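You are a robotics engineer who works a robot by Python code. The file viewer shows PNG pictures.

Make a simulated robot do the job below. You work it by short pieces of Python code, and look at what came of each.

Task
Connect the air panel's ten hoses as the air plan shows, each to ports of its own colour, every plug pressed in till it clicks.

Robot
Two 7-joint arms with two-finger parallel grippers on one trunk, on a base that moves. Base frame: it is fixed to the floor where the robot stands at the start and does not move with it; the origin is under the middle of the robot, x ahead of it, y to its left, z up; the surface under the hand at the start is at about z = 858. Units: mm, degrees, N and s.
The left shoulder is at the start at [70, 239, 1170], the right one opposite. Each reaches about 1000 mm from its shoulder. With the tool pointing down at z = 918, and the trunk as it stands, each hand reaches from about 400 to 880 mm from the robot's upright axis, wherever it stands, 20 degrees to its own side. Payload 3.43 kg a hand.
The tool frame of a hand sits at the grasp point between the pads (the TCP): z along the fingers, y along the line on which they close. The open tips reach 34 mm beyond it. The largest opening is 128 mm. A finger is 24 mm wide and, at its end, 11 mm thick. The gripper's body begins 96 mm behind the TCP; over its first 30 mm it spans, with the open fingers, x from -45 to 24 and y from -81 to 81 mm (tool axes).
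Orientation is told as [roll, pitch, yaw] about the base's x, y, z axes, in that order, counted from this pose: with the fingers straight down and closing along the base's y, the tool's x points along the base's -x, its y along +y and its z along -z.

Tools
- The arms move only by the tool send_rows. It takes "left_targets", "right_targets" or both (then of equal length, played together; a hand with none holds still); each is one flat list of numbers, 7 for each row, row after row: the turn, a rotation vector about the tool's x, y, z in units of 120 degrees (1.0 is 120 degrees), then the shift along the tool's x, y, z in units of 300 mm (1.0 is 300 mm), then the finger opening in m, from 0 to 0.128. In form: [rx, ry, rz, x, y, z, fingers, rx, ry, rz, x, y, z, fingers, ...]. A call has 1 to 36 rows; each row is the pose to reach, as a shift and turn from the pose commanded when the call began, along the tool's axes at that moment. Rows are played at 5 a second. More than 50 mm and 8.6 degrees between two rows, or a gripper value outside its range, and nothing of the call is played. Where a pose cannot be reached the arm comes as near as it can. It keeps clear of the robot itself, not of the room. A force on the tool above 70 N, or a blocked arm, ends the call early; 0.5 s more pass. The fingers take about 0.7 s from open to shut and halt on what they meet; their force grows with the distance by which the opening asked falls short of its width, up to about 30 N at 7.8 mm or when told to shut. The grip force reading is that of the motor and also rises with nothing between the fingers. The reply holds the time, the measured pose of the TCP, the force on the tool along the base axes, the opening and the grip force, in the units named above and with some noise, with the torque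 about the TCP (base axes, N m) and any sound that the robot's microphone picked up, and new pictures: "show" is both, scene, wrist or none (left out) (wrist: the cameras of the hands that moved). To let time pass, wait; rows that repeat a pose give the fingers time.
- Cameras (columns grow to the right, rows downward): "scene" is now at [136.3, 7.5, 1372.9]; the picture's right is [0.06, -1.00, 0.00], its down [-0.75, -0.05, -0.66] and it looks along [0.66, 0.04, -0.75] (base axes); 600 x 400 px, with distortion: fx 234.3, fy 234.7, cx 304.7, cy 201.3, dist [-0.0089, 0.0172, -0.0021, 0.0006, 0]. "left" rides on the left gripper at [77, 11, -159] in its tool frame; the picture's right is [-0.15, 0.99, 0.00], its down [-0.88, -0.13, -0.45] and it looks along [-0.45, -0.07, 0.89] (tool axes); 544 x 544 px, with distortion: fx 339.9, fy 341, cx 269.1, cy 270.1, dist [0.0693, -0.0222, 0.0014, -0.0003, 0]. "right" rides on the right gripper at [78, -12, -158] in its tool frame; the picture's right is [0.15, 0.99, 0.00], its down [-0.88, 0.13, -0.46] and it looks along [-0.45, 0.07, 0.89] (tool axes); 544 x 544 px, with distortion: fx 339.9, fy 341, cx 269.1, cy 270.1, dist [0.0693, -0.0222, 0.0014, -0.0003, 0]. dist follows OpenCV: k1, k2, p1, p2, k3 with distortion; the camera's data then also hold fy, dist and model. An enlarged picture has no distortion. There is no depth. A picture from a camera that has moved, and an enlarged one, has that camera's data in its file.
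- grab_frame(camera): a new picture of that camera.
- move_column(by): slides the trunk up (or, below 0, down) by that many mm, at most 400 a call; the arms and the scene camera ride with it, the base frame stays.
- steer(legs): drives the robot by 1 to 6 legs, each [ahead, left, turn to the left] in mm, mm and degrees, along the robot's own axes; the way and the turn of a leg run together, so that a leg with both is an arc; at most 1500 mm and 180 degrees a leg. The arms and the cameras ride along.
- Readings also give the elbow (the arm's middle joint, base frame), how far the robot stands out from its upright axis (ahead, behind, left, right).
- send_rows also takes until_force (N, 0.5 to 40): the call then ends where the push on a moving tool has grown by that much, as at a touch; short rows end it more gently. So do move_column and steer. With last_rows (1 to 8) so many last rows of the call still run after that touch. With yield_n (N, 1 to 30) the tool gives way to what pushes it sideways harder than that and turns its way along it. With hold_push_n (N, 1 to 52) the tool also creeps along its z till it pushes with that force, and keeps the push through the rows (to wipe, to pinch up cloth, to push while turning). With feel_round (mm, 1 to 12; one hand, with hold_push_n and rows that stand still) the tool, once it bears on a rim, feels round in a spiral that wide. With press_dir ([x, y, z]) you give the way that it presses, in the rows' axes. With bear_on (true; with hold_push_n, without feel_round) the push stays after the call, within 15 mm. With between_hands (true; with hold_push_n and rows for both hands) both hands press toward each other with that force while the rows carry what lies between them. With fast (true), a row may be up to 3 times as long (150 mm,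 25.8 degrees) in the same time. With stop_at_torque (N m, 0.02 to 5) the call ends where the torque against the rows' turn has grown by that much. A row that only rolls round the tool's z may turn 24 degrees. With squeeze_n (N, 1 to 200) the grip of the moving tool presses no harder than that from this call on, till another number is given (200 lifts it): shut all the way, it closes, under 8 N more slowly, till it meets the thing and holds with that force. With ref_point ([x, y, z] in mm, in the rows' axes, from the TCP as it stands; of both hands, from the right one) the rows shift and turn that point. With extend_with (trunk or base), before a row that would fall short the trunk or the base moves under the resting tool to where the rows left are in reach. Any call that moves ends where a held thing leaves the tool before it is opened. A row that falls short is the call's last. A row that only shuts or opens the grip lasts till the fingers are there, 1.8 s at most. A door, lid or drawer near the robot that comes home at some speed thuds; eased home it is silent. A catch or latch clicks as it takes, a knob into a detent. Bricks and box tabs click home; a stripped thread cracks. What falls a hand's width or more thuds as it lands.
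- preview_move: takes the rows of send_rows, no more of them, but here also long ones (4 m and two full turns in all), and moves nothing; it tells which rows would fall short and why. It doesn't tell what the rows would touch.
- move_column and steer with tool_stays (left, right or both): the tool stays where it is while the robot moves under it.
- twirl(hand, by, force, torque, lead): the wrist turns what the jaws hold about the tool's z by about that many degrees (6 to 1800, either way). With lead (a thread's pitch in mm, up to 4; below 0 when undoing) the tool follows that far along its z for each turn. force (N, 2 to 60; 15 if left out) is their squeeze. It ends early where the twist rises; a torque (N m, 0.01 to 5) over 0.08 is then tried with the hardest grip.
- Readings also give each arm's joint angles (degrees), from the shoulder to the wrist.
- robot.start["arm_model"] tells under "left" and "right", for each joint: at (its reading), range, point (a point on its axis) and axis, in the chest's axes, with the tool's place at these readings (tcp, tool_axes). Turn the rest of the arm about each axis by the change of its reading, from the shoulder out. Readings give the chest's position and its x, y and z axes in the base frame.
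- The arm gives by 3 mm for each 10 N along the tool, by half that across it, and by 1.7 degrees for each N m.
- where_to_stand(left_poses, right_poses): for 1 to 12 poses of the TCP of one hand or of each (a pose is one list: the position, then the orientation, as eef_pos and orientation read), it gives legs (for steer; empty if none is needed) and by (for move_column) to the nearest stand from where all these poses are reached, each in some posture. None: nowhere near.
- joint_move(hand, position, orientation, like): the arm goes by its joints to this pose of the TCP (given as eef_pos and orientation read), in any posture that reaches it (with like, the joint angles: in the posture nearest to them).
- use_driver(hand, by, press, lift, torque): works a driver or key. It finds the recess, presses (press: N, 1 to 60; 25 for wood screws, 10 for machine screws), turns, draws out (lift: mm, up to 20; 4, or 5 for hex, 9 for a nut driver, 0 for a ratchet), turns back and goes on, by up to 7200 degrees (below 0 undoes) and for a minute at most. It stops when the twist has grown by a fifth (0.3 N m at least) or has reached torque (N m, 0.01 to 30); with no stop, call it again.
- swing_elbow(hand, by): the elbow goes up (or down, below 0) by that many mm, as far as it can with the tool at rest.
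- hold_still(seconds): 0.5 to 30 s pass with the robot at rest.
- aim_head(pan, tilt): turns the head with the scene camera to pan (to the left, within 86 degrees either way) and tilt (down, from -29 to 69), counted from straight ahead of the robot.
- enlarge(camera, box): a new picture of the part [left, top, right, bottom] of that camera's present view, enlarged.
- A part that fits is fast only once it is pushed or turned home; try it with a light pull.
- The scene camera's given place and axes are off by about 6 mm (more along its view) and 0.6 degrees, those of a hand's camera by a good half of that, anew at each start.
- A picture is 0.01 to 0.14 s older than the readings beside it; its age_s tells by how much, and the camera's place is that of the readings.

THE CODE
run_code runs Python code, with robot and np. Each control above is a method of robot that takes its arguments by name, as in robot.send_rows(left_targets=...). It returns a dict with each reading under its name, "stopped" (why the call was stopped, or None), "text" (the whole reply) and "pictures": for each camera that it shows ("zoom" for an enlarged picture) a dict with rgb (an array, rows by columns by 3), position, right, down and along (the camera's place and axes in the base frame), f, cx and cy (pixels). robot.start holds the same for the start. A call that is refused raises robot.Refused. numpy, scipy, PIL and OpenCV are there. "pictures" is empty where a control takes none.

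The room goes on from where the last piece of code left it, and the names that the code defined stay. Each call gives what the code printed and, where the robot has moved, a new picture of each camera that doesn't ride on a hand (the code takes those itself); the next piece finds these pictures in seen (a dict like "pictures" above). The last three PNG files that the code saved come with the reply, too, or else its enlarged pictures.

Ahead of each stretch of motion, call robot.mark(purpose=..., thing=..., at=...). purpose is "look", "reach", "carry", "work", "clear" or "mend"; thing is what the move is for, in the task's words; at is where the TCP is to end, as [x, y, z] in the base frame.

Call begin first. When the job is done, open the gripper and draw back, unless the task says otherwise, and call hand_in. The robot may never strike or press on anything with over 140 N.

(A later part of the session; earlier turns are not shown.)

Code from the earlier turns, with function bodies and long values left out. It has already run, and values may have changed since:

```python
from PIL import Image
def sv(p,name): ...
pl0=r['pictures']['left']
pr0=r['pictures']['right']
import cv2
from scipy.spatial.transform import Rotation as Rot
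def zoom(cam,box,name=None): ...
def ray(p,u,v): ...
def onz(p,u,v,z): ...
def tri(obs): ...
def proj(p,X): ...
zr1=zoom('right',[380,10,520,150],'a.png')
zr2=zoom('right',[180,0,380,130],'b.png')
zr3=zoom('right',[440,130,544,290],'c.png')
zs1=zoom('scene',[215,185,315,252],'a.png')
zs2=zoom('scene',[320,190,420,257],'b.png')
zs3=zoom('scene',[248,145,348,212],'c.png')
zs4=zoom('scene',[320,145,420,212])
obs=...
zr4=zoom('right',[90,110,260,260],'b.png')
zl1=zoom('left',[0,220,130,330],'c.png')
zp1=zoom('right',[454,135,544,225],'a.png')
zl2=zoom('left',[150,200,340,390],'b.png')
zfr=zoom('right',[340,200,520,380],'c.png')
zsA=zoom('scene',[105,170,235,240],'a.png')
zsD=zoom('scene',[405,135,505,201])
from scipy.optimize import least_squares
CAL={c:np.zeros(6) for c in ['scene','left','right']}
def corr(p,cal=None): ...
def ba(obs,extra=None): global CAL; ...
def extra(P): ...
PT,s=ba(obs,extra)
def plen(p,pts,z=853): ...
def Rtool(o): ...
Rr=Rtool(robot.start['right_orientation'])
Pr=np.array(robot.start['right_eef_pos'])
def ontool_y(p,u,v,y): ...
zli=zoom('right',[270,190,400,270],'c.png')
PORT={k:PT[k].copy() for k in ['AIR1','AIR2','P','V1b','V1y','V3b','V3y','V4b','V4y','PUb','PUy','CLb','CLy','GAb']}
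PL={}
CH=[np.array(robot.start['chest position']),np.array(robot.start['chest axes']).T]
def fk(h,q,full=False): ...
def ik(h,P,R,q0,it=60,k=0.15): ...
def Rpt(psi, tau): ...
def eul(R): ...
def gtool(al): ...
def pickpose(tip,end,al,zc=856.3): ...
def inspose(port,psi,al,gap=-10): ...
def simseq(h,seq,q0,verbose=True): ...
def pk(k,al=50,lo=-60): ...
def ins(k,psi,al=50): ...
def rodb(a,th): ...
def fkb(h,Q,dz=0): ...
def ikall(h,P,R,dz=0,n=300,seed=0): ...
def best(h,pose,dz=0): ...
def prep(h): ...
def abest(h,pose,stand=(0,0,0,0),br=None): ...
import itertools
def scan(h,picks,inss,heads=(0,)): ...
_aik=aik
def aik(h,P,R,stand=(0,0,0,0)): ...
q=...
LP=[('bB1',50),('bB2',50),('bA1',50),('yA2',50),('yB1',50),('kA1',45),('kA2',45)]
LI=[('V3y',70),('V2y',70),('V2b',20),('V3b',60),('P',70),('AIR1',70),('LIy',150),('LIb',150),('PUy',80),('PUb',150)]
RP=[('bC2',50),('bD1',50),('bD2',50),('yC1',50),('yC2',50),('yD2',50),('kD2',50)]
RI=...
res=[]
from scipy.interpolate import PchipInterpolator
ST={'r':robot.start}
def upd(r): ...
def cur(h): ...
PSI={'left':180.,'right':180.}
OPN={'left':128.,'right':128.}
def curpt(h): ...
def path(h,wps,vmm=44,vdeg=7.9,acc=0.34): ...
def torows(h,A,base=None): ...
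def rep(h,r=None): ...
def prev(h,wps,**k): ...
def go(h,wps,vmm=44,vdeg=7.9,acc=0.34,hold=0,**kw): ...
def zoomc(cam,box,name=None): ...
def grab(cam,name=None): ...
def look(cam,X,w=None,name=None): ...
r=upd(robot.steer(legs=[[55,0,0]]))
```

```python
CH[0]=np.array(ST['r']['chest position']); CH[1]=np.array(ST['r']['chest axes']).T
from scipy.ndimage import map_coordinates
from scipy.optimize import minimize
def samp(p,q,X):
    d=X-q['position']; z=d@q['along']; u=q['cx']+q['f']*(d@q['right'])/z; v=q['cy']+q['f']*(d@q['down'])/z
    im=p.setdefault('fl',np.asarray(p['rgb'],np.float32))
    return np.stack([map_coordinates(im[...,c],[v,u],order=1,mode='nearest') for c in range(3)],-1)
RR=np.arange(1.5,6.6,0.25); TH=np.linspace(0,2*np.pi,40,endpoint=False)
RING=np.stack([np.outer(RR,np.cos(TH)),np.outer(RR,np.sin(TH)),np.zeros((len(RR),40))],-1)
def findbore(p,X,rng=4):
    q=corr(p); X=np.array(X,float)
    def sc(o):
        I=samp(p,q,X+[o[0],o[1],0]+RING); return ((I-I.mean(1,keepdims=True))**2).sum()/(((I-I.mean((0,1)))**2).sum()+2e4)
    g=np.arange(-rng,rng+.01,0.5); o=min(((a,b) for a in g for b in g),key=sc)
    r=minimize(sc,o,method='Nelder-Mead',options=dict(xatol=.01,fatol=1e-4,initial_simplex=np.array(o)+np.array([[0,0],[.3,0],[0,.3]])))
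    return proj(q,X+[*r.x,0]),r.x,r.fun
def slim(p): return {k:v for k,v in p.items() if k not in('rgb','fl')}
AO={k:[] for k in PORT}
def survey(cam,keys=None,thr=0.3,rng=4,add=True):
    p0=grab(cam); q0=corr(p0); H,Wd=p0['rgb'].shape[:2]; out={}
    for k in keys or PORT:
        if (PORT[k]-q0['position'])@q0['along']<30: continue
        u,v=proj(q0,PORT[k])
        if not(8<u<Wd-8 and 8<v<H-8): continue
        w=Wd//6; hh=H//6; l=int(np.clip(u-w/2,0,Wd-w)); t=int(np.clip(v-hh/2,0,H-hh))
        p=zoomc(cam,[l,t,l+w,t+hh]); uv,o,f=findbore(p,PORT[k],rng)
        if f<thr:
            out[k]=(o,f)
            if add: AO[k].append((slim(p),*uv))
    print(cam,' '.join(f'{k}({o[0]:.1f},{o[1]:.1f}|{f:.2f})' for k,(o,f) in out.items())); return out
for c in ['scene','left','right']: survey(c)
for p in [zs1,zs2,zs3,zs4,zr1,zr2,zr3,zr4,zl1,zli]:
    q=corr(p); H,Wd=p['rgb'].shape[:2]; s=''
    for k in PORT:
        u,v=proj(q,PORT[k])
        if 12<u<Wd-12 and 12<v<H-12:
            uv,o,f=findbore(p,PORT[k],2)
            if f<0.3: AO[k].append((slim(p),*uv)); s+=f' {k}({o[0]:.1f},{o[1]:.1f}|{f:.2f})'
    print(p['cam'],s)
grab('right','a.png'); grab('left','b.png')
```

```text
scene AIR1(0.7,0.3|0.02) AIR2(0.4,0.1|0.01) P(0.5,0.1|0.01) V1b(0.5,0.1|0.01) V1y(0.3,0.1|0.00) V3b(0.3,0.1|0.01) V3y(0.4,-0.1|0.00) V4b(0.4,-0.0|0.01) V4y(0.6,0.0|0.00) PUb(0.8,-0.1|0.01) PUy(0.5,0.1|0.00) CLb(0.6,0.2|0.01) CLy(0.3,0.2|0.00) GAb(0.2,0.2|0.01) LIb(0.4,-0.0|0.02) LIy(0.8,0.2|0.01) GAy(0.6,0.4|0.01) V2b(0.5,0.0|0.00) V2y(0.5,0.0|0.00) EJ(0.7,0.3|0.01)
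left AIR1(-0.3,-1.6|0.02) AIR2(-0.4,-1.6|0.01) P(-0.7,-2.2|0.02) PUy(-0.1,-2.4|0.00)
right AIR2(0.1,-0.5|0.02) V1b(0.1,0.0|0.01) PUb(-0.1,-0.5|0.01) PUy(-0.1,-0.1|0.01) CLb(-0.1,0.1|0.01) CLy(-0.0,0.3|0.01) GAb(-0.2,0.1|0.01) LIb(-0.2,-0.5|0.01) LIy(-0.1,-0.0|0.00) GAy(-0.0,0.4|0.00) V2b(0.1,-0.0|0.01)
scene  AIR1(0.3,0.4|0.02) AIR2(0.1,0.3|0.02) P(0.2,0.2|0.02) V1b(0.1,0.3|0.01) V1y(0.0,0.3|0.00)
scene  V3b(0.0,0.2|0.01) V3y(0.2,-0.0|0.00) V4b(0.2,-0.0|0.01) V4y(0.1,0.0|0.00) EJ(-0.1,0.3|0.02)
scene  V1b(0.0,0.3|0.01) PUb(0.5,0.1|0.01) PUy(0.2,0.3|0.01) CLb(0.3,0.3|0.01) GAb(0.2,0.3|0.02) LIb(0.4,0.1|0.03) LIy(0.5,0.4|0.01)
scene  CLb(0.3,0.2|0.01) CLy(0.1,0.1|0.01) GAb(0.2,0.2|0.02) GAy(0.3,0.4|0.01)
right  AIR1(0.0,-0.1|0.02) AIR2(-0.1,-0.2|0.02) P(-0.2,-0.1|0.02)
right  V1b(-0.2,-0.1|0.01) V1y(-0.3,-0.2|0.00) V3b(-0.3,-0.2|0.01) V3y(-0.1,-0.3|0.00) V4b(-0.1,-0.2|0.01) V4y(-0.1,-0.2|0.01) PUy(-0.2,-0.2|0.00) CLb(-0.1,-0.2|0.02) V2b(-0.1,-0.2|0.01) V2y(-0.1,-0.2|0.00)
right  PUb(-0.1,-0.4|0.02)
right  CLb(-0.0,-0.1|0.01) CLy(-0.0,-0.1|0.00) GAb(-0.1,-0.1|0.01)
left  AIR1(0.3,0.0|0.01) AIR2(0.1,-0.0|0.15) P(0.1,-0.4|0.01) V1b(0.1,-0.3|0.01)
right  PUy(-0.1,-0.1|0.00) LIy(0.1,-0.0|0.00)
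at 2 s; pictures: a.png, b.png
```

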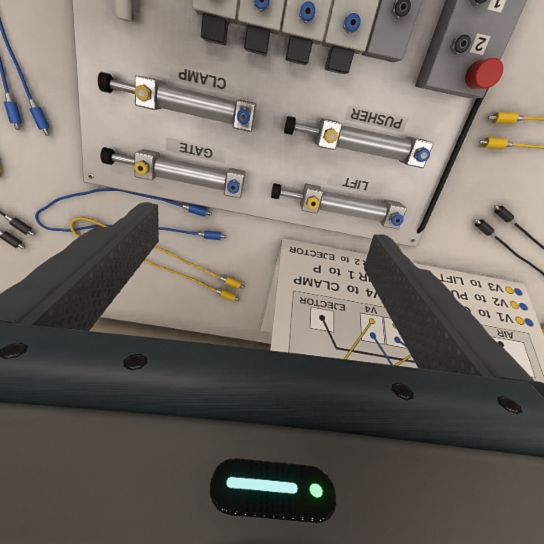

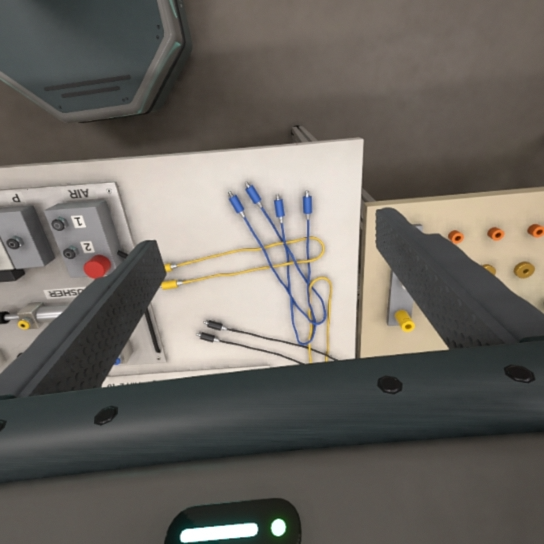

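```python
AL=50
P,psi,tau=pickpose(*PL['bD1'],AL); print(P,psi)
wp=[(P+[0,0,65],psi,tau,30)]
prev('right',wp)
A=path('right',wp); print(A[::3])
```

```text
[ 638.8 -342.7  881. ] 17.57937298118262
24 rows: every row is in reach
[[ 657.5  -24.1 1212.1  177.3    0.9  126.5]
 [ 655.2  -63.4 1179.3  157.6    6.9  114.6]
 [ 652.6 -107.5 1142.5  135.5   13.7  101.2]
 [ 650.  -151.5 1105.7  113.4   20.5   87.9]
 [ 647.4 -195.6 1068.9   91.3   27.3   74.6]
 [ 644.9 -239.6 1032.1   69.2   34.1   61.2]
 [ 642.3 -283.6  995.3   47.2   40.9   47.9]
 [ 639.7 -327.7  958.6   25.1   47.7   34.5]]
at 2 s; pictures: scene
```

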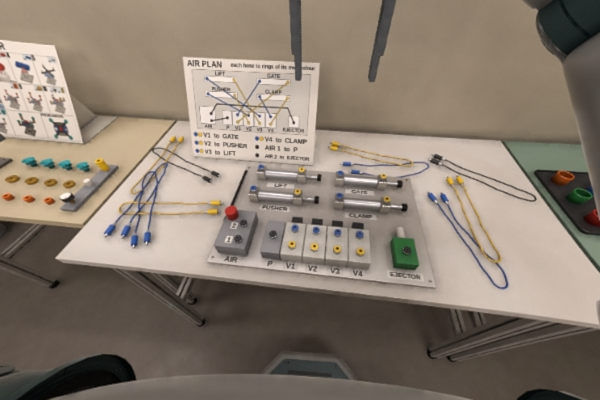

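```python
robot.mark(purpose='reach',thing='blue hose plug (V4 to CLAMP)',at=[float(x) for x in P])
go('right',wp)
pA=grab('right','a.png')
survey('right')
zA1=look('right',(PL['bD1'][0]+PL['bD2'][1])/2,150,'b.png')
```

```text
right t 8.2 pos [ 640.8 -343.2  947.5] psi 17.6 tau 49.8 F [0.5, -0.3, -0.4] T [0.03, 0.0, 0.0] open 29.8 grip 0.1 q [88.2, 77.6, -101.4, 131.8, -140.1, 45.0, 57.8] stopped None
   ["right joints allow a turn about the tool's z of: [120.0, -250.0]"]
   err [ 2.  -0.5  1.5]
right AIR2(-4.0,-4.0|0.00) GAy(-3.9,1.4|0.01)
at 8 s; pictures: scene, a.png, b.png
```

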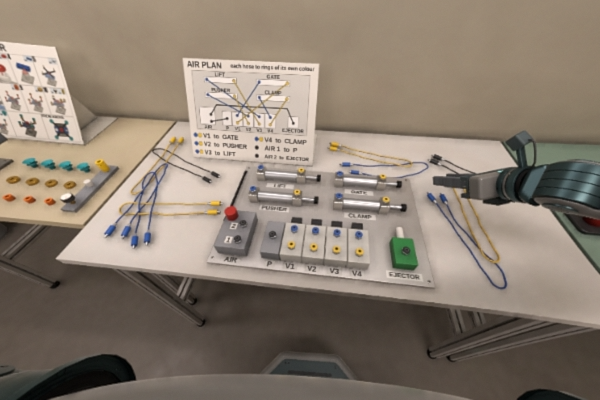

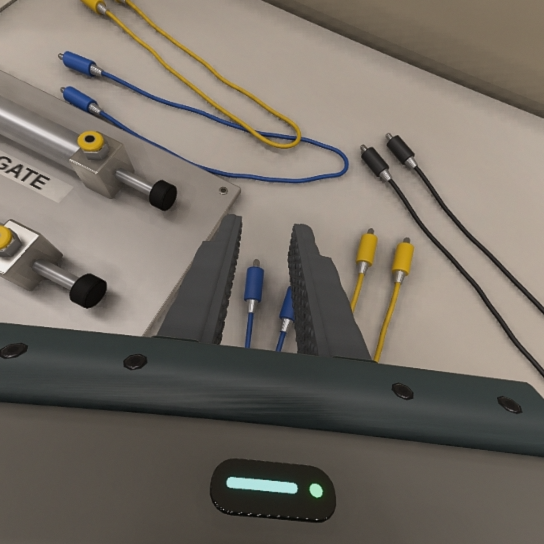

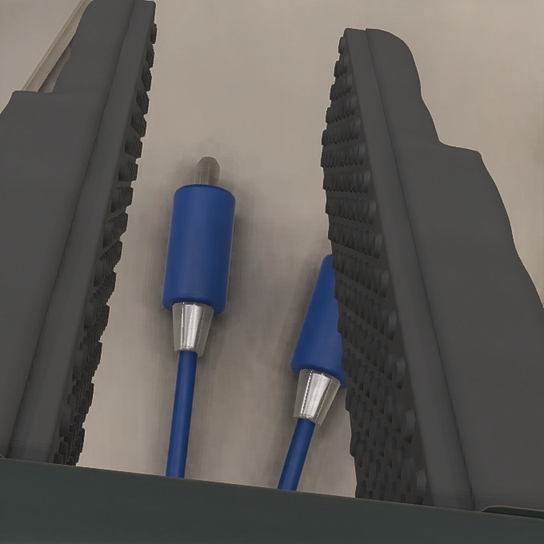

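```python
AO['AIR2'].pop(); AO['GAy'].pop()
def findbore(p,X,rng=4):
    q=corr(p); X=np.array(X,float)
    def sc(o):
        I=samp(p,q,X+[o[0],o[1],0]+RING); return (((I-I.mean(1,keepdims=True))**2).sum()+6e4)/(((I-I.mean((0,1)))**2).sum()+6e4)
    g=np.arange(-rng,rng+.01,0.5); o=min(((a,b) for a in g for b in g),key=sc)
    r=minimize(sc,o,method='Nelder-Mead',options=dict(xatol=.01,fatol=1e-4,initial_simplex=np.array(o)+np.array([[0,0],[.3,0],[0,.3]])))
    return proj(q,X+[*r.x,0]),r.x,r.fun
survey('right',rng=7)
zA2=zoomc('right',[215,175,335,295],'a.png')
zA3=zoomc('right',[40,30,130,120],'b.png')
zA4=zoomc('right',[310,125,450,295],'c.png')
```

```text
right GAy(-3.9,1.4|0.01)
at 8 s; pictures: a.png, b.png, c.png
```

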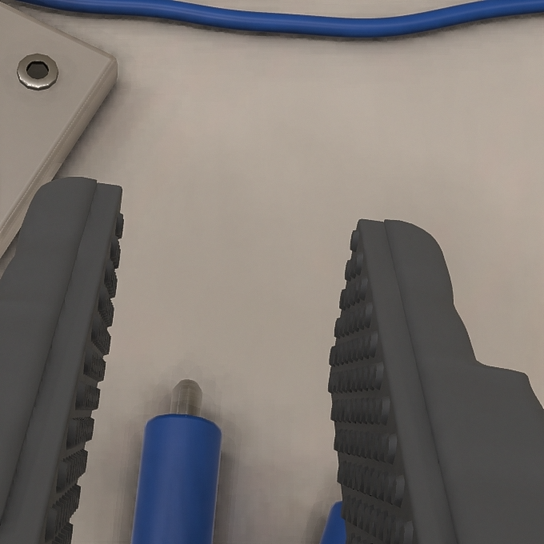

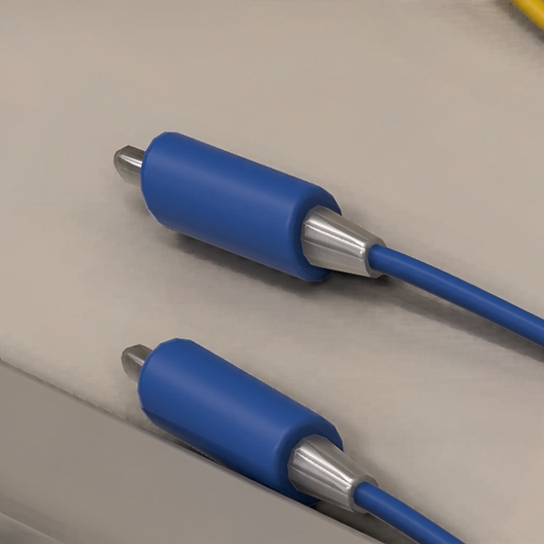

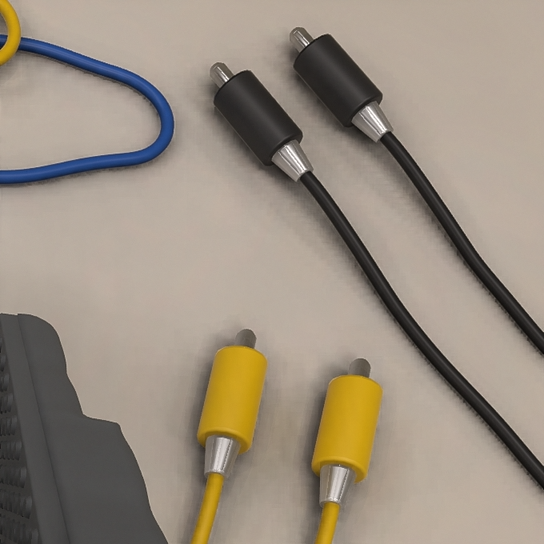

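```python
MO={k:[(slim(p),u,v) for p,u,v in o] for k,o in obs.items() if k not in PORT}
def addm(k,*o): MO.setdefault(k,[]).extend((slim(p),u,v) for p,u,v in o)
addm('scrBR',(zA2,37.5,70))
addm('bC2tip',(zA3,115,157)); addm('bC2end',(zA3,376,258)); addm('bC1tip',(zA3,123,353)); addm('bC1end',(zA3,362,494))
addm('kD1tip',(zsD,115,84),(zA4,214,65)); addm('kD1end',(zsD,192,114),(zA4,305,176))
addm('kD2tip',(zsD,135,59),(zA4,294,30)); addm('kD2end',(zsD,211,87),(zA4,385,136))
addm('yD1end',(zsD,257,235),(zA4,215.5,474)); addm('yD2end',(zsD,311,230),(zA4,331,503))
addm('bD1end',(zsD,160,322),(zA1,188.5,352)); addm('bD2end',(zsD,221,329),(zA1,306.5,420))
addm('bD1tip',(zsD,111,263),(zA1,208,157))
# finger tip corners (inner edge, camera side): (picture, u, v, side, opening, hand pose)
FO=[]
def addf(h,p,u,v,side,op,pose=None):
    P,R=pose or cur(h); q=slim(p)
    for k in ['right','down','along']: q[k]=R.T@np.array(p[k])
    q['position']=R.T@(np.array(p['position'])-P); FO.append((q,u,v,side,op))
addf('right',zA2,122,185,-1,29.8); addf('right',zA2,359,219,1,29.8)
addf('right',zr4,216,335,-1,128,(Pr,Rr)); addf('right',zfr,108,103,1,128,(Pr,Rr))
print([ (f[0]['position'],) for f in FO])
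CAMS=['scene','left','right']
SIG={'scene':[4,4,7,.4,.4,.4],'left':[2,2,3.5,.25,.25,.25],'right':[2,2,3.5,.25,.25,.25]}
def ba2(verbose=True):
    global CAL,PT,VIEW,FTIP
    O={**{k:v for k,v in AO.items() if v},**MO}; keys=list(O)
    views={}; rows=[]
    for i,k in enumerate(keys):
        for p,u,v in O[k]:
            vid=views.setdefault((p['cam'],)+tuple(np.round(p['position'],1)),len(views))
            R=np.stack([p['right'],p['down'],p['along']],1); U,_,Vt=np.linalg.svd(R)
            rows.append((i,vid,CAMS.index(p['cam']),np.array(p['position'],float),U@Vt,[(u-p['cx'])/p['f'],(v-p['cy'])/p['f']],0.15 if k in AO else (0.3 if k.startswith('scr') else 0.8)))
    pi,vi,ci,pos,RM,xy,sg=[np.array(c) for c in zip(*rows)]
    X0=np.array([PORT[k] if k in PORT else (PT[k] if k in PT else tri([(corr(p),u,v) for p,u,v in O[k]])[0]) for k in keys]); nv=len(views)
    sig=np.array([SIG[c] for c in CAMS]); idx={k:i for i,k in enumerate(keys)}
    G=[[idx[k] for k in g] for g in (['V1b','V1y','V2b','V2y','V3b','V3y','V4b','V4y','P'],['PUb','PUy','CLb','CLy','GAb','GAy','LIb','LIy'],['AIR1','AIR2'],['scrFL','scrBR'])]
    tips=[i for k,i in idx.items() if k.endswith('tip')]
    def res(x):
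        cal=x[:18].reshape(3,6); ft=x[18:21]; V=x[21:21+6*nv].reshape(nv,6); X=x[21+6*nv:].reshape(-1,3)
        c=cal[ci]+V[vi]
        d=np.einsum('nji,nj->ni',RM,X[pi]-pos)-c[:,:3]; d=Rot.from_rotvec(np.radians(c[:,3:])).inv().apply(d)
        r=[((d[:,:2]-xy*d[:,2:])/sg[:,None]).ravel(),(cal/sig).ravel(),(V/np.array([.3,.3,.3,.05,.05,.05])).ravel(),(ft-[12,1,34])/np.array([1,1,1.])]
        for g in G: r.append((X[g,2]-X[g,2].mean())/0.15)
        r.append((X[tips,2]-X[tips,2].mean())/1.)
        cd={c:cal[i] for i,c in enumerate(CAMS)}
        for q,u,v,side,op in FO:
            q=corr(q,cd); d=np.array([ft[0],side*(op/2+ft[1]),ft[2]])-q['position']; z=d@q['along']
            r.append(np.array([d@q['right']-z*(u-q['cx'])/q['f'],d@q['down']-z*(v-q['cy'])/q['f']])/0.35)
        return np.concatenate(r)
    x0=np.concatenate([np.concatenate([CAL[c] for c in CAMS]),[12,1,34],np.zeros(6*nv),X0.ravel()])
    s=least_squares(res,x0,loss='soft_l1',f_scale=2.,max_nfev=30)
    CAL={c:s.x[6*i:6*i+6] for i,c in enumerate(CAMS)}; FTIP=s.x[18:21]; VIEW=dict(zip(views,s.x[21:21+6*nv].reshape(nv,6)))
    PT=dict(zip(keys,s.x[21+6*nv:].reshape(-1,3)))
    for k in PORT: PORT[k]=PT[k].copy()
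    sd=np.sqrt(np.diag(np.linalg.inv(s.jac.T@s.jac)))
    if verbose:
        with np.printoptions(precision=2):
            print('cost',round(s.cost,1),len(s.fun),'ftip',FTIP)
            for i,c in enumerate(CAMS): print(c,CAL[c],'+-',sd[6*i:6*i+6])
            print('view max',np.abs(np.array(list(VIEW.values()))).max(0))
            print('sd CLb',sd[21+6*nv:].reshape(-1,3)[idx['CLb']],'tips z',np.mean([PT[keys[i]][2] for i in tips]),'screw z',PT['scrFL'][2])
        print({k:PORT[k].round(1).tolist() for k in ['AIR1','V1b','V4y','EJ','CLb','GAy','LIb']})
    return s
s=ba2()
print(PT['bD1tip'],PT['bD1end'],PT['bD2end'])
```

```text
[(array([  74.7,  -12.1, -157.6]),), (array([  74.7,  -12.1, -157.6]),), (array([  76.9,  -12.3, -156.4]),), (array([  76.9,  -12.3, -156.4]),)]
cost 47.5 417 ftip [10.96  0.9  34.01]
scene [-1.25  8.71 -8.45 -0.61 -0.15  0.31] +- [1.06 0.95 1.58 0.07 0.09 0.1 ]
left [-0.29 -2.04  0.11  0.24  0.15 -0.25] +- [1.34 1.51 1.8  0.12 0.11 0.12]
right [ 4.1   1.78 -4.88 -0.04 -0.37  0.21] +- [0.36 0.63 1.5  0.09 0.08 0.11]
view max [0.14 0.15 0.35 0.01 0.06 0.01]
sd CLb [0.72 0.36 1.48] tips z 856.9178096617081 screw z 858.6729148474539
{'AIR1': [458.2, 183.0, 907.5], 'V1b': [498.6, 53.5, 902.4], 'V4y': [443.6, -99.4, 902.5], 'EJ': [455.6, -207.5, 897.9], 'CLb': [609.1, -58.6, 904.4], 'GAy': [691.6, -188.6, 904.3], 'LIb': [712.9, 175.6, 904.4]}
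[ 677.3 -328.8  857.1] [ 634.9 -342.6  857. ] [ 631.4 -371.1  857.6]
at 8 s; pictures: none, as the robot has not moved
```

```python
with np.printoptions(precision=4):
    for i in range(3):
        r=robot.grab_frame(camera='right'); p=r['pictures']['right']; print(p['position'],p['right'],p['along'],p['age_s'],r['taken'],r['text'])
    P,R=cur('right'); print(P,ST['r']['right_orientation'])
    print('now',[R.T@p[k] for k in ['right','down','along']],R.T@(p['position']-P))
    print('start',[Rr.T@pr0[k] for k in ['right','down','along']],Rr.T@(pr0['position']-Pr))
    p=grab('left'); P,R=cur('left'); print('left now',[R.T@p[k] for k in ['right','down','along']],R.T@(p['position']-P))
    P=np.array(robot.start['left_eef_pos']); R=Rtool(robot.start['left_orientation']); print('left start',[R.T@pl0[k] for k in ['right','down','along']],R.T@(pl0['position']-P))
print(ST['r']['text'])
print(fk('right',ST['r']['right_joint angles'])[0])
```

```text
[ 568.6 -354.2 1106.3] [ 0.3881 -0.9154  0.1072] [ 0.3892  0.0574 -0.9194] 0.028  taken
[ 568.6 -354.2 1106.3] [ 0.3881 -0.9154  0.1072] [ 0.3892  0.0574 -0.9194] 0.028  taken
[ 568.6 -354.2 1106.3] [ 0.3881 -0.9154  0.1072] [ 0.3892  0.0574 -0.9194] 0.028  taken
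[ 640.8 -343.2  947.5] [-0.4, 49.8, -162.7]
now [array([ 0.1453,  0.9894, -0.001 ]), array([-0.8805,  0.129 , -0.4563]), array([-0.4514,  0.0671,  0.8898])] [  74.6856  -12.0684 -157.568 ]
start [array([ 0.1489,  0.9889, -0.0009]), array([-0.8803,  0.1321, -0.4555]), array([-0.4503,  0.0687,  0.8903])] [  76.9315  -12.3407 -156.4447]
left now [array([-0.1456,  0.9893,  0.0004]), array([-0.8804, -0.1294, -0.4563]), array([-0.4515, -0.0668,  0.8898])] [  76.7767   12.0234 -158.4875]
left start [array([-0.1456,  0.9894, -0.0007]), array([-0.8808, -0.1299, -0.4554]), array([-0.4506, -0.0656,  0.8903])] [  76.       11.8242 -158.0209]
time: 8.2
left_eef_pos: [413.6, 491.7, 1220.4]
left_orientation: [-0.1, 0.1, 0.0]
left_force: [-0.7, -0.2, 0.0]
left_wrist_torque: [-0.02, 0.03, 0.01]
left_opening: 128.0
left_grip_force: 0.0
left_joint angles: [15.2, 120.6, 7.2, 114.2, 127.0, -97.5, 24.5]
left_elbow: [101.9, 606.2, 1394.1]
right_eef_pos: [640.8, -343.2, 947.5]
right_orientation: [-0.4, 49.8, -162.7]
right_force: [0.5, -0.3, -0.4]
right_wrist_torque: [0.03, 0.0, 0.0]
right_opening: 29.8
right_grip_force: 0.1
right_joint angles: [88.2, 77.6, -101.4, 131.8, -140.1, 45.0, 57.8]
right_elbow: [247.8, -649.9, 1161.4]
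right joints allow a turn about the tool's z of: [120.0, -250.0]
trunk travel left (down, up): [-650.0, 290.0]
robot x, y, heading: [58.4, 2.4, -0.1]
stands out: [623.0, 299.0, 692.0, 726.0]
chest position: [58.0, 0.1, 1170.9]
chest axes: [[1.0, 0.0001, -0.0021], [-0.0001, 1.0, -0.0001], [0.0021, 0.0001, 1.0]]
head pan, tilt: [3.6, 48.7]
[ 637.3 -342.5  946.7]
at 8 s; pictures: none, as the robot has not moved
```

```python
def orth(M): U,_,Vt=np.linalg.svd(M); return U@Vt
MOUNT={'right':(np.array([77.6,-12,-158.]),orth(np.array([[0.1462,0.9893,0],[-0.8804,0.130,-0.456],[-0.451,0.0670,0.890]]).T)),
       'left':(np.array([77.,11.4,-158.6]),orth(np.array([[-0.1456,0.9893,0],[-0.8806,-0.1297,-0.456],[-0.451,-0.0664,0.890]]).T))}
def handpose(p):
    m,M=MOUNT[p['cam']]; R=orth(np.stack([p['right'],p['down'],p['along']],1))@M.T
    return np.array(p['position'])-R@m,R
def cur(h): return handpose(grab(h))
def intool(p):
    P,R=handpose(p); q=dict(p)
    for k in ['right','down','along']: q[k]=R.T@np.array(p[k])
    q['position']=R.T@(np.array(p['position'])-P); return q
def addf(p,u,v,side,op): FO.append((slim(intool(p)),u,v,side,op))
FO.clear()
addf(zA2,122,185,-1,30); addf(zA2,359,219,1,30); addf(zr4,216,335,-1,128); addf(zfr,108,103,1,128)
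s=ba2()
print(cur('right')[0],PT['bD1tip'],PT['bD1end'])
# plug model: circles along the axis, s from the tip
DIM=dict(rp=2.9,s1=10.,s2=36.,rb=7.1,rf=4.4,re=3.0,L=46.)
from scipy.spatial import ConvexHull
def parts(D):
    rp,rb=D['rp'],D['rb']
    return [[(rp*(1-np.cos(a)),max(rp*np.sin(a),.05)) for a in (0,.5,1,1.57)]+[(D['s1'],rp)],
            [(D['s1'],rb-1),(D['s1']+1,rb),(D['s2']-1,rb),(D['s2'],rb-1)],[(D['s2'],D['rf']),(D['L'],D['re'])]]
CT=np.linspace(0,2*np.pi,36,endpoint=False)
def pj(q,X):
    d=X-q['position']; z=d@q['along']; return np.stack([q['cx']+q['f']*(d@q['right'])/z,q['cy']+q['f']*(d@q['down'])/z],-1)
def hulls(q,tip,d,D=None):
    a=np.cross(d,[.3,.5,.8]); a/=np.linalg.norm(a); b=np.cross(d,a); C=np.outer(np.cos(CT),a)+np.outer(np.sin(CT),b); out=[]
    for pr in parts(D or DIM):
        U=pj(q,np.vstack([tip-s*d+r*C for s,r in pr])); out.append(U[ConvexHull(U).vertices])
    return out
def overlay(p,q,plugs,name,pts=()):
    im=np.ascontiguousarray(np.asarray(p['rgb']).astype(np.uint8)).copy()
    for tip,d in plugs:
        for Hh in hulls(q,tip,d): cv2.polylines(im,[np.round(Hh*16).astype(np.int32)],True,(255,0,0),1,cv2.LINE_AA,4)
    for X in pts:
        u,v=pj(q,np.array(X,float)); cv2.drawMarker(im,(int(round(u)),int(round(v))),(0,255,0),cv2.MARKER_CROSS,12,1)
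    Image.fromarray(im).save(name)
def unit(v): return v/np.linalg.norm(v)
overlay(zA1,corr(zA1),[(PT['bD1tip'],unit(PT['bD1tip']-PT['bD1end']))],'a.png')
overlay(zA3,corr(zA3),[(PT[k+'tip'],unit(PT[k+'tip']-PT[k+'end'])) for k in ['bC1','bC2']],'b.png')
```

```text
cost 29.4 417 ftip [11.85  0.86 34.16]
scene [-1.43  8.89 -7.22 -0.62 -0.14  0.33] +- [0.97 0.93 1.54 0.07 0.08 0.09]
left [-0.08 -1.79  1.29  0.25  0.16 -0.23] +- [1.31 1.45 1.78 0.12 0.11 0.11]
right [ 3.99  1.93 -3.55 -0.02 -0.37  0.24] +- [0.35 0.61 1.45 0.09 0.08 0.1 ]
view max [0.14 0.13 0.34 0.01 0.06 0.01]
sd CLb [0.7  0.36 1.43] tips z 855.8210096454671 screw z 857.5894124821573
{'AIR1': [458.9, 183.1, 906.4], 'V1b': [499.2, 53.6, 901.3], 'V4y': [444.1, -99.3, 901.3], 'EJ': [456.1, -207.4, 896.8], 'CLb': [609.7, -58.5, 903.3], 'GAy': [692.1, -188.5, 903.2], 'LIb': [713.6, 175.6, 903.2]}
[ 639.3 -343.7  945. ] [ 677.6 -328.7  856. ] [ 635.3 -342.5  855.9]
at 8 s; pictures: a.png, b.png
```

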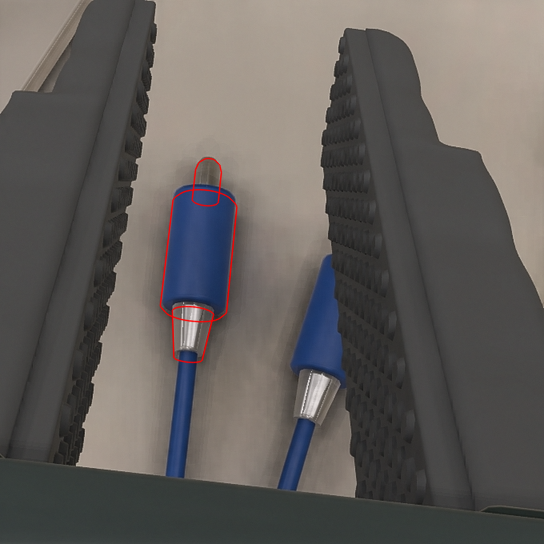

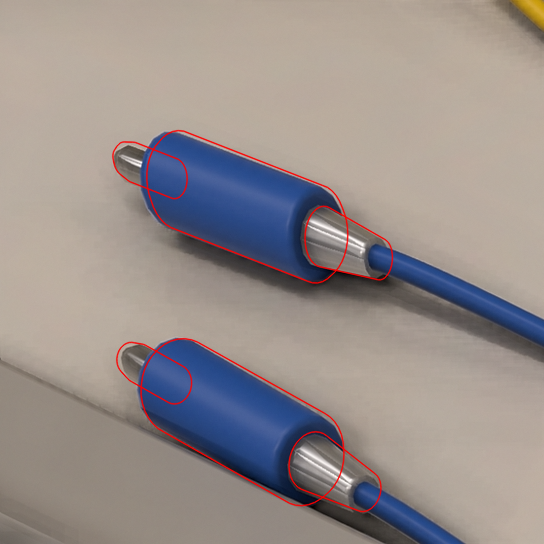

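```python
def sdist(Hh,X):
    E=np.roll(Hh,-1,0)-Hh; N=np.c_[E[:,1],-E[:,0]]; N/=np.linalg.norm(N,axis=1)[:,None]+1e-12
    return ((X[:,None]-Hh[None])*N[None]).sum(-1).max(1)
def lab(p):
    if 'lab' not in p:
        L=cv2.cvtColor(np.asarray(p['rgb']).astype(np.float32)/255,cv2.COLOR_RGB2Lab); p['lab']=cv2.GaussianBlur(L,(0,0),0.8)
    return p['lab']
def edges(p,q,tip,d,col,W,D=None,occ=None):
    HH=hulls(q,tip,d,D); L=lab(p); out=[]; Hh_,Wd=L.shape[:2]
    for j,Hh in enumerate(HH):
        Cc=np.vstack([Hh,Hh[:1]]); s=np.r_[0,np.cumsum(np.linalg.norm(np.diff(Cc,axis=0),axis=1))]
        t=np.linspace(0,s[-1],[40,90,36][j],endpoint=False); f=lambda t:np.c_[np.interp(t%s[-1],s,Cc[:,0]),np.interp(t%s[-1],s,Cc[:,1])]
        X=f(t); T=f(t+1)-f(t-1); N=np.c_[T[:,1],-T[:,0]]; N/=np.linalg.norm(N,axis=1)[:,None]
        ok=(X[:,0]>W+2)&(X[:,0]<Wd-W-3)&(X[:,1]>W+2)&(X[:,1]<Hh_-W-3)
        for i,H2 in enumerate(HH):
            if i!=j: ok&=sdist(H2,X)>2
        if j==2: ok&=np.abs(N@unit(np.diff(pj(q,np.array([tip,tip-d*40])),axis=0)[0]))<0.6
        if occ is not None:
            for H2 in occ: ok&=sdist(H2,X)>2
        X,N=X[ok],N[ok]
        if not len(X): out.append(X); continue
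        o=np.arange(-W-1.5,W+1.51,.5); S=X[:,None]+o[None,:,None]*N[:,None]
        I=np.stack([map_coordinates(L[...,c],[S[...,1],S[...,0]],order=1) for c in range(3)],-1); Gd=I[:,6:]-I[:,:-6]; o=o[3:-3]
        if j==1 and col=='b': g=Gd[...,2]
        elif j==1 and col=='y': g=-Gd[...,2]
        elif j==1: g=Gd[...,0]
        else: g=np.linalg.norm(Gd,axis=-1)
        g=g*(1-0.4*(o/W)**2); k=g.argmax(1); good=g.max(1)>(6 if j==1 else 5)
        out.append((X+o[k][:,None]*N)[good])
    return out
def fitplug(views,col,x0,mk,Ws=(16,10,6,4,3),prior=None,occs=None,info=False):
    x=np.array(x0,float)
    for W in Ws:
        m=mk(x); E=[edges(p,q,m[0],m[1],col,W,m[2] if len(m)>2 else None,occs[i] if occs else None) for i,(p,q) in enumerate(views)]
        def res(x):
            m=mk(x); r=[]
            for (p,q),e in zip(views,E):
                for Hh,X,w in zip(hulls(q,*m),e,(0.7,1,0.5)):
                    if len(X): r.append(w*sdist(Hh,X))
            if prior: r.append(prior(x))
            return np.concatenate(r)
        s=least_squares(res,x,loss='cauchy',f_scale=max(0.7,W/5),diff_step=None,x_scale=1.,max_nfev=25); x=s.x
    if info: print('  fit n',[[len(a) for a in e] for e in E],'inl %.2f'%np.mean(np.abs(s.fun)<1.2))
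    return x
def dvec(psi,el=0): a,e=np.radians([psi,el]); return np.array([np.cos(a)*np.cos(e),np.sin(a)*np.cos(e),np.sin(e)])
def head(v): return np.degrees(np.arctan2(v[1],v[0]))
names=['s1','s2','rb','rp','rf','re']
for k,vs,col in [('bD1',[zA1,zsD],'b'),('bC2',[zA3,zr4,zs4],'b'),('yA2',[zp1,zl2,zsA],'y'),('kD1',[zA4,zsD],'k')]:
    mk=lambda x:(x[:3],dvec(x[3],x[4]),{**DIM,**dict(zip(names,x[5:]))})
    x0=np.r_[PT[k+'tip'],head(PT[k+'tip']-PT[k+'end']),0,9,34.5,7,2.8,4.3,3]
    x=fitplug([(p,corr(p)) for p in vs],col,x0,mk,Ws=(6,4,3,3),info=True)
    with np.printoptions(precision=2): print(k,x)
```

```text
fit n [[18, 70, 18], [18, 66, 13]] inl 0.97
bD1 [ 677.84 -328.39  856.36   18.3     0.33    8.87   35.72    6.79    2.62    4.95    1.81]
  fit n [[19, 72, 18], [23, 34, 19], [21, 66, 19]] inl 0.86
bC2 [789.95 -73.39 857.9   96.99   5.75   7.5   33.54   6.81   2.61   4.59   1.62]
  fit n [[17, 79, 17], [23, 78, 18], [23, 79, 19]] inl 0.95
yA2 [601.37 270.42 855.97 -87.22  -0.42   9.3   36.06   6.83   0.74   1.32   0.68]
  fit n [[20, 70, 16], [27, 70, 17]] inl 0.90
kD1 [ 832.5  -371.86  856.4    54.04   -0.01    9.07   35.88    6.8     2.39    4.2     2.77]
at 8 s; pictures: none, as the robot has not moved
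```

```python
DIM.update(s1=9.,s2=35.8,rb=6.8,rp=2.6,rf=4.4,re=2.8,L=45.)
ZP=856.3; HC=6.0; GT=25.
def fit_table(views,col,tip,psi,Ws=(16,10,6,4,3),free_z=False):
    mk=lambda x:(x[:3],dvec(x[3],x[4]))
    x=fitplug([(p,corr(p)) for p in views],col,np.r_[tip[:2],tip[2] if free_z else ZP,psi,0],mk,Ws,prior=lambda x:np.array([(x[2]-ZP)*(0.3 if free_z else 30),x[4]*(0.3 if free_z else 10)]),info=True)
    return x[:3],x[3],x[4]
def grasp_pose(tip,psi,al,lo=-60):
    R=Rpt(psi,al); return tip-GT*dvec(psi)-R@gtool(al)[0],(psi-lo)%360+lo,al
tip,psi,_=fit_table([zA1],'b',PT['bD1tip'],18); print(tip,psi)
Pg,psi,tau=grasp_pose(tip,psi,AL); print(Pg)
robot.mark(purpose='reach',thing='blue hose plug (V4 to CLAMP)',at=[float(x) for x in Pg])
go('right',[(Pg+[0,0,4],psi,tau,24)],vmm=25)
z1=look('right',tip-22*dvec(psi),110,'a.png'); z2=look('scene',tip-22*dvec(psi),None,'b.png')
t2=fit_table([z1],'b',tip,psi); print(t2)
```

```text
fit n [[18, 72, 16]] inl 1.00
[ 677.9 -328.4  856.3] 18.25871516471133
[ 636.8 -342.   881.3]
right t 10.0 pos [ 634.6 -341.9  883.8] psi 18.4 tau 50.2 F [-0.8, 0.1, -0.6] T [0.01, 0.0, -0.02] open 24.3 grip 0.0 q [81.8, 75.9, -105.4, 129.6, -154.1, 40.5, 65.7] stopped None
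   ["right joints allow a turn about the tool's z of: [120.0, -250.0]"]
   err [-2.2  0.1 -1.5]
  fit n [[19, 73, 15]] inl 0.98
(array([ 676.9, -328.8,  856.3]), np.float64(18.267745416460425), np.float64(-0.022067319378819172))
at 10 s; pictures: scene, a.png, b.png
```

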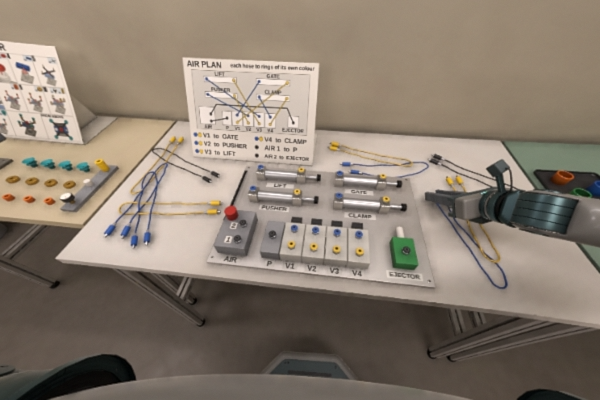

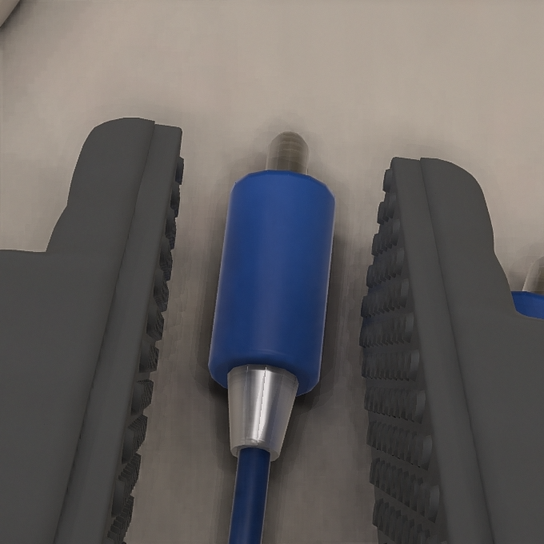

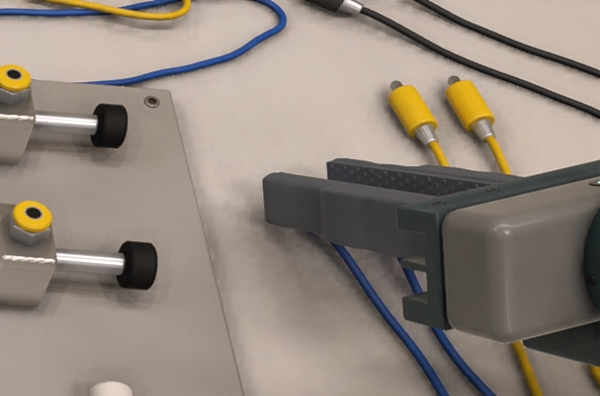

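```python
def rel(h,steps,ops=None,**kw):
    # steps: world shifts from the pose commanded now
    P0,R0=cur(h); rows=[]
    for i,s in enumerate(steps):
        o=OPN[h] if ops is None else ops[i]
        rows+=[0,0,0,*(R0.T@np.array(s,float)/300),o/1000]
    r=upd(robot.send_rows(**{h+'_targets':[float(x) for x in rows]},**kw))
    if ops is not None: OPN[h]=ops[-1]
    rep(h,r); return r
def corner(h): P,R=cur(h); return P+R@np.array([-12,0,34.])
print(corner('right'))
r=rel('right',[[min(i*.4,1.2),0.4*min(i/3,1),-0.8*i] for i in range(1,10)],until_force=3)
print(corner('right'))
z1=look('right',tip-22*dvec(psi),110,'a.png')
print(fit_table([z1],'b',tip,psi))
```

```text
[ 652.2 -336.1  852.9]
right t 12.6 pos [ 638.6 -343.1  880.3] psi 18.4 tau 50.3 F [0.1, 0.3, 0.0] T [-0.01, 0.02, 0.02] open 24.4 grip 0.1 q [81.0, 75.7, -105.2, 128.8, -154.8, 39.8, 66.0] stopped stopped in row 9 (right hand): the force on the tool changed by as much as was asked; the commanded pose now lies on the row's line, as far along as the tool got
   ["right joints allow a turn about the tool's z of: [120.0, -250.0]", "stopped in row 9 (right hand): the force on the tool changed by as much as was asked; the commanded pose now lies on the row's line, as far along as the tool got"]
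[ 656.2 -337.4  849.3]
  fit n [[20, 72, 15]] inl 0.89
(array([ 679.4, -328.8,  856.3]), np.float64(18.106106962774586), np.float64(-0.014411920850749809))
at 13 s; pictures: scene, a.png
```

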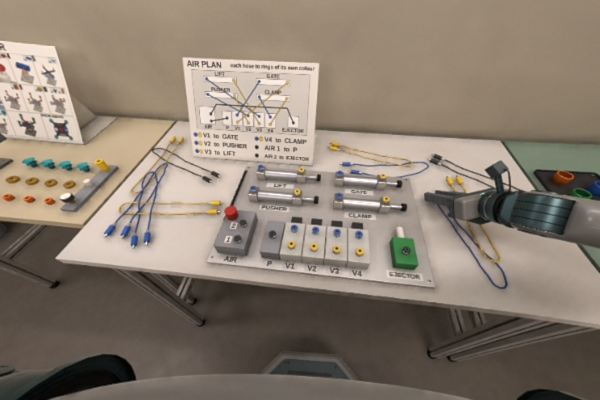

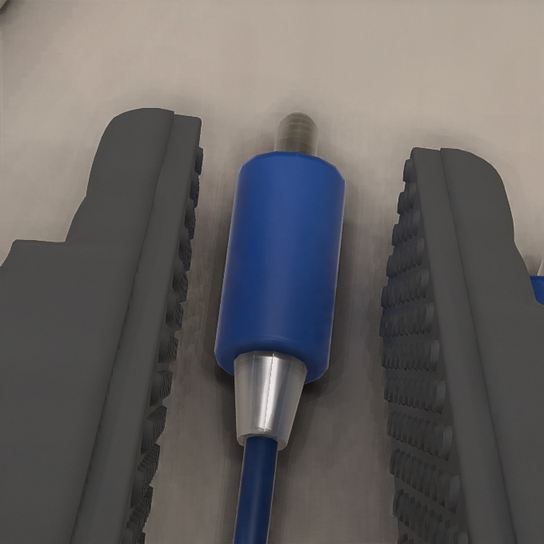

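```python
r=rel('right',[[0,0,.5],[0,0,.5]],ops=[0,0])
def inhand(h,col,al,tip0=None,name=None,free=True):
    g,d,up=gtool(al); t0=g+GT*d if tip0 is None else tip0
    p0=grab(h); u,v=proj(corr(intool(p0)),t0-20*d); p=zoomc(h,[u-48,v-48,u+48,v+48]); q=corr(intool(p))
    mk=lambda x:(x[0]*d+x[1]*np.array([0,1,0.])+x[2]*up+t0,unit(d+np.tan(np.radians(x[3]))*np.array([0,1,0.])+np.tan(np.radians(x[4]))*up))
    x=fitplug([(p,q)],col,np.zeros(5),mk,Ws=(24,14,8,5,3,3),prior=lambda x:np.array([x[2]*(0.2 if free else 10),x[4]*(0.2 if free else 10)]),info=True)
    tip,dd=mk(x)
    if name: overlay(p,q,[(tip,dd)],name)
    with np.printoptions(precision=2): print('  in hand: along %.2f side %.2f up %.2f yaw %.2f pitch %.2f'%tuple(x),'tip',tip)
    return tip,dd
ih=inhand('right','b',AL,name='a.png')
```

```text
right t 13.4 pos [ 638.2 -343.4  880.5] psi 18.4 tau 50.2 F [0.0, 0.9, 0.5] T [-0.01, 0.0, 0.01] open 12.3 grip 29.7 q [81.0, 75.7, -105.2, 128.9, -154.6, 39.9, 65.9] stopped None
   ["right joints allow a turn about the tool's z of: [120.0, -250.0]"]
  fit n [[18, 61, 11]] inl 0.83
  in hand: along 4.87 side 0.34 up -6.05 yaw -2.30 pitch 27.97 tip [ 7.16  0.34 56.92]
at 13 s; pictures: scene, a.png
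```

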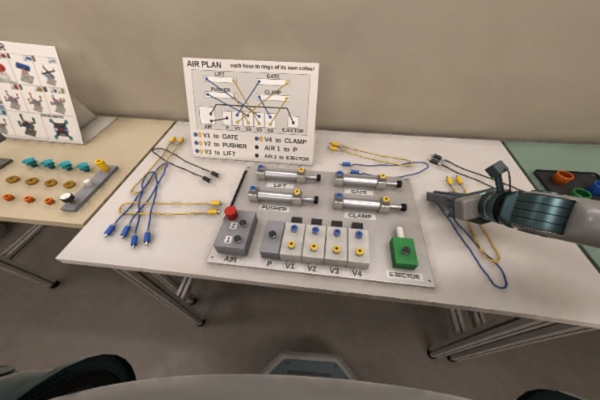

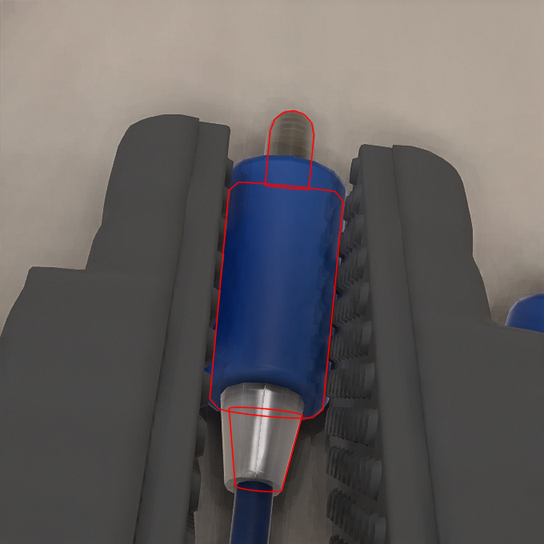

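```python
def fingers_occ(q,op):
    out=[]
    for s in (-1,1):
        X=np.array([[x,s*y,z] for x in (-12,12) for y in (op/2-0.3,op/2+11) for z in (-50,34.3)]); U=pj(q,X); out.append(U[ConvexHull(U).vertices])
    return out
def inhand(h,col,al,x0=None,name=None,free=True,p=None,op=None,Ws=(12,8,5,3,3)):
    g,d,up=gtool(al); t0=g+GT*d
    if p is None:
        p0=grab(h); u,v=proj(corr(intool(p0)),t0-20*d); p=zoomc(h,[u-48,v-48,u+48,v+48])
    q=corr(intool(p)); occ=[fingers_occ(q,op or ST['r'][h+'_opening'])]
    mk=lambda x:(x[0]*d+x[1]*np.array([0,1,0.])+x[2]*up+t0,unit(d+np.tan(np.radians(x[3]))*np.array([0,1,0.])+np.tan(np.radians(x[4]))*up))
    best=None
    if x0 is None:
        sc=[]
        for a in np.arange(-6,6.1,0.5):
            Hh=hulls(q,*mk([a,0,0,0,0]))[1]; m=np.zeros(p['rgb'].shape[:2],np.uint8); cv2.fillConvexPoly(m,np.round(Hh).astype(np.int32),1)
            L=lab(p); sc.append({'b':-L[...,2],'y':L[...,2],'k':-L[...,0]}[col][m>0].mean())
        x0=[np.arange(-6,6.1,0.5)[np.argmax(sc)],0,0,0,0]
    x=fitplug([(p,q)],col,x0,mk,Ws=Ws,prior=lambda x:np.array([x[1]*.5,x[3]*.5,x[2]*(0.2 if free else 10),x[4]*(0.2 if free else 10)]),info=True,occs=occ)
    tip,dd=mk(x)
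    if name: overlay(p,q,[(tip,dd)],name)
    with np.printoptions(precision=2): print('  in hand: along %.2f side %.2f up %.2f yaw %.2f pitch %.2f'%tuple(x),'tip',tip)
    return tip,dd,x
inhand('right','b',AL,p=z1,op=24.4,name='b.png')
ih=inhand('right','b',AL,name='a.png')
```

```text
fit n [[19, 73, 15]] inl 1.00
  in hand: along -1.87 side -0.93 up 3.46 yaw 0.14 pitch -1.50 tip [10.11 -0.93 45.63]
  fit n [[18, 11, 14]] inl 0.96
  in hand: along -2.80 side -0.34 up 5.33 yaw -0.21 pitch -2.67 tip [10.94 -0.34 43.73]
at 13 s; pictures: b.png, a.png
```

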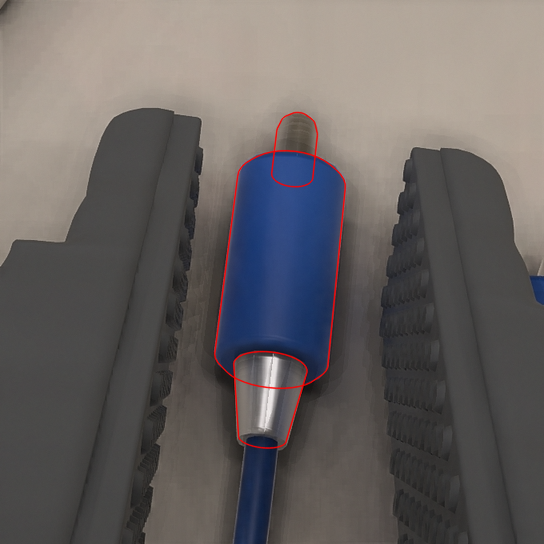

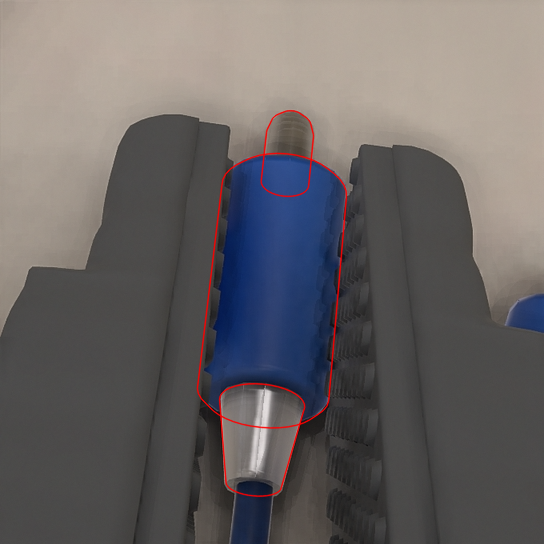

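```python
g,d,up=gtool(AL); t0=g+GT*d; q=corr(intool(z1)); ey=np.array([0,1,0.])
nm=['s1','s2','rb','rp','rf','re','L']
mk=lambda x:(t0+x[0]*d+x[1]*ey+0.9*up,unit(d+np.radians(x[2])*ey),{**DIM,**dict(zip(nm,x[3:]))})
x=fitplug([(z1,q)],'b',[-1.3,-.9,0]+[DIM[k] for k in nm],mk,Ws=(5,3,3),prior=lambda x:np.array([(x[-1]-45)*3,(x[-2]-2.8)*3]),info=True)
with np.printoptions(precision=2): print(x)
DIM.update(dict(zip(nm,x[3:])))
inhand('right','b',AL,p=z1,op=24.4)
ih=inhand('right','b',AL)
def ins_pose(port,psi,al,tipt,gap):
    R=Rpt(psi,al-90); return port+[0,0,gap]-R@tipt,psi,al-90
tipt=t0-1.3*d+0.6*up
Pi=ins_pose(PORT['CLb'],-40,AL,tipt,14); print(Pi)
P0,psi0,_=curpt('right')
wp=[(P0+[0,0,45],psi0,46),((P0+Pi[0])/2+[0,0,85],-10,5),(Pi[0]+[0,0,25],-39,-36),Pi]
prev('right',wp)
A=path('right',wp)
print(np.array([np.r_[a[:3]+Rpt(a[3],a[4])@tipt,a[3:]] for a in A]))
```

```text
fit n [[20, 73, 15]] inl 1.00
[-0.2  -0.83  0.07  8.93 36.04  6.9   2.39  4.49  3.13 45.02]
  fit n [[20, 73, 14]] inl 1.00
  in hand: along -0.23 side -0.82 up 0.98 yaw 0.09 pitch 0.01 tip [ 9.27 -0.82 48.49]
  fit n [[18, 11, 14]] inl 0.98
  in hand: along -0.06 side -0.03 up 1.14 yaw -0.12 pitch -0.47 tip [ 9.5  -0.03 48.52]
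(array([628.4, -74.2, 959.3]), -40, -40)
17 rows: every row is in reach
[[ 677.8 -330.3  869.7   18.4   49.2    0. ]
 [ 676.6 -330.7  896.4   18.4   46.4    0. ]
 [ 673.1 -323.4  920.    16.3   39.2    0. ]
 [ 669.3 -307.6  934.3   12.3   32.7    0. ]
 [ 665.1 -288.8  944.1    7.7   26.7    0. ]
 [ 660.3 -268.4  951.     2.9   20.9    0. ]
 [ 655.2 -247.2  955.6   -2.    15.1    0. ]
 [ 649.6 -225.7  957.9   -6.8    9.3    0. ]
 [ 643.8 -204.7  957.5  -11.3    3.2    0. ]
 [ 637.9 -180.7  956.1  -16.    -2.8    0. ]
 [ 632.2 -153.8  954.6  -20.8   -8.6    0. ]
 [ 626.8 -126.3  952.8  -25.7  -14.4    0. ]
 [ 621.8 -100.1  950.3  -30.3  -20.4    0. ]
 [ 617.2  -77.8  947.1  -34.6  -26.7    0. ]
 [ 613.1  -63.2  942.6  -38.   -33.4    0. ]
 [ 610.6  -59.5  930.8  -39.6  -38.1    0. ]
 [ 609.7  -58.5  917.3  -40.   -40.     0. ]]
at 13 s; pictures: scene, 123_zoom.png
```

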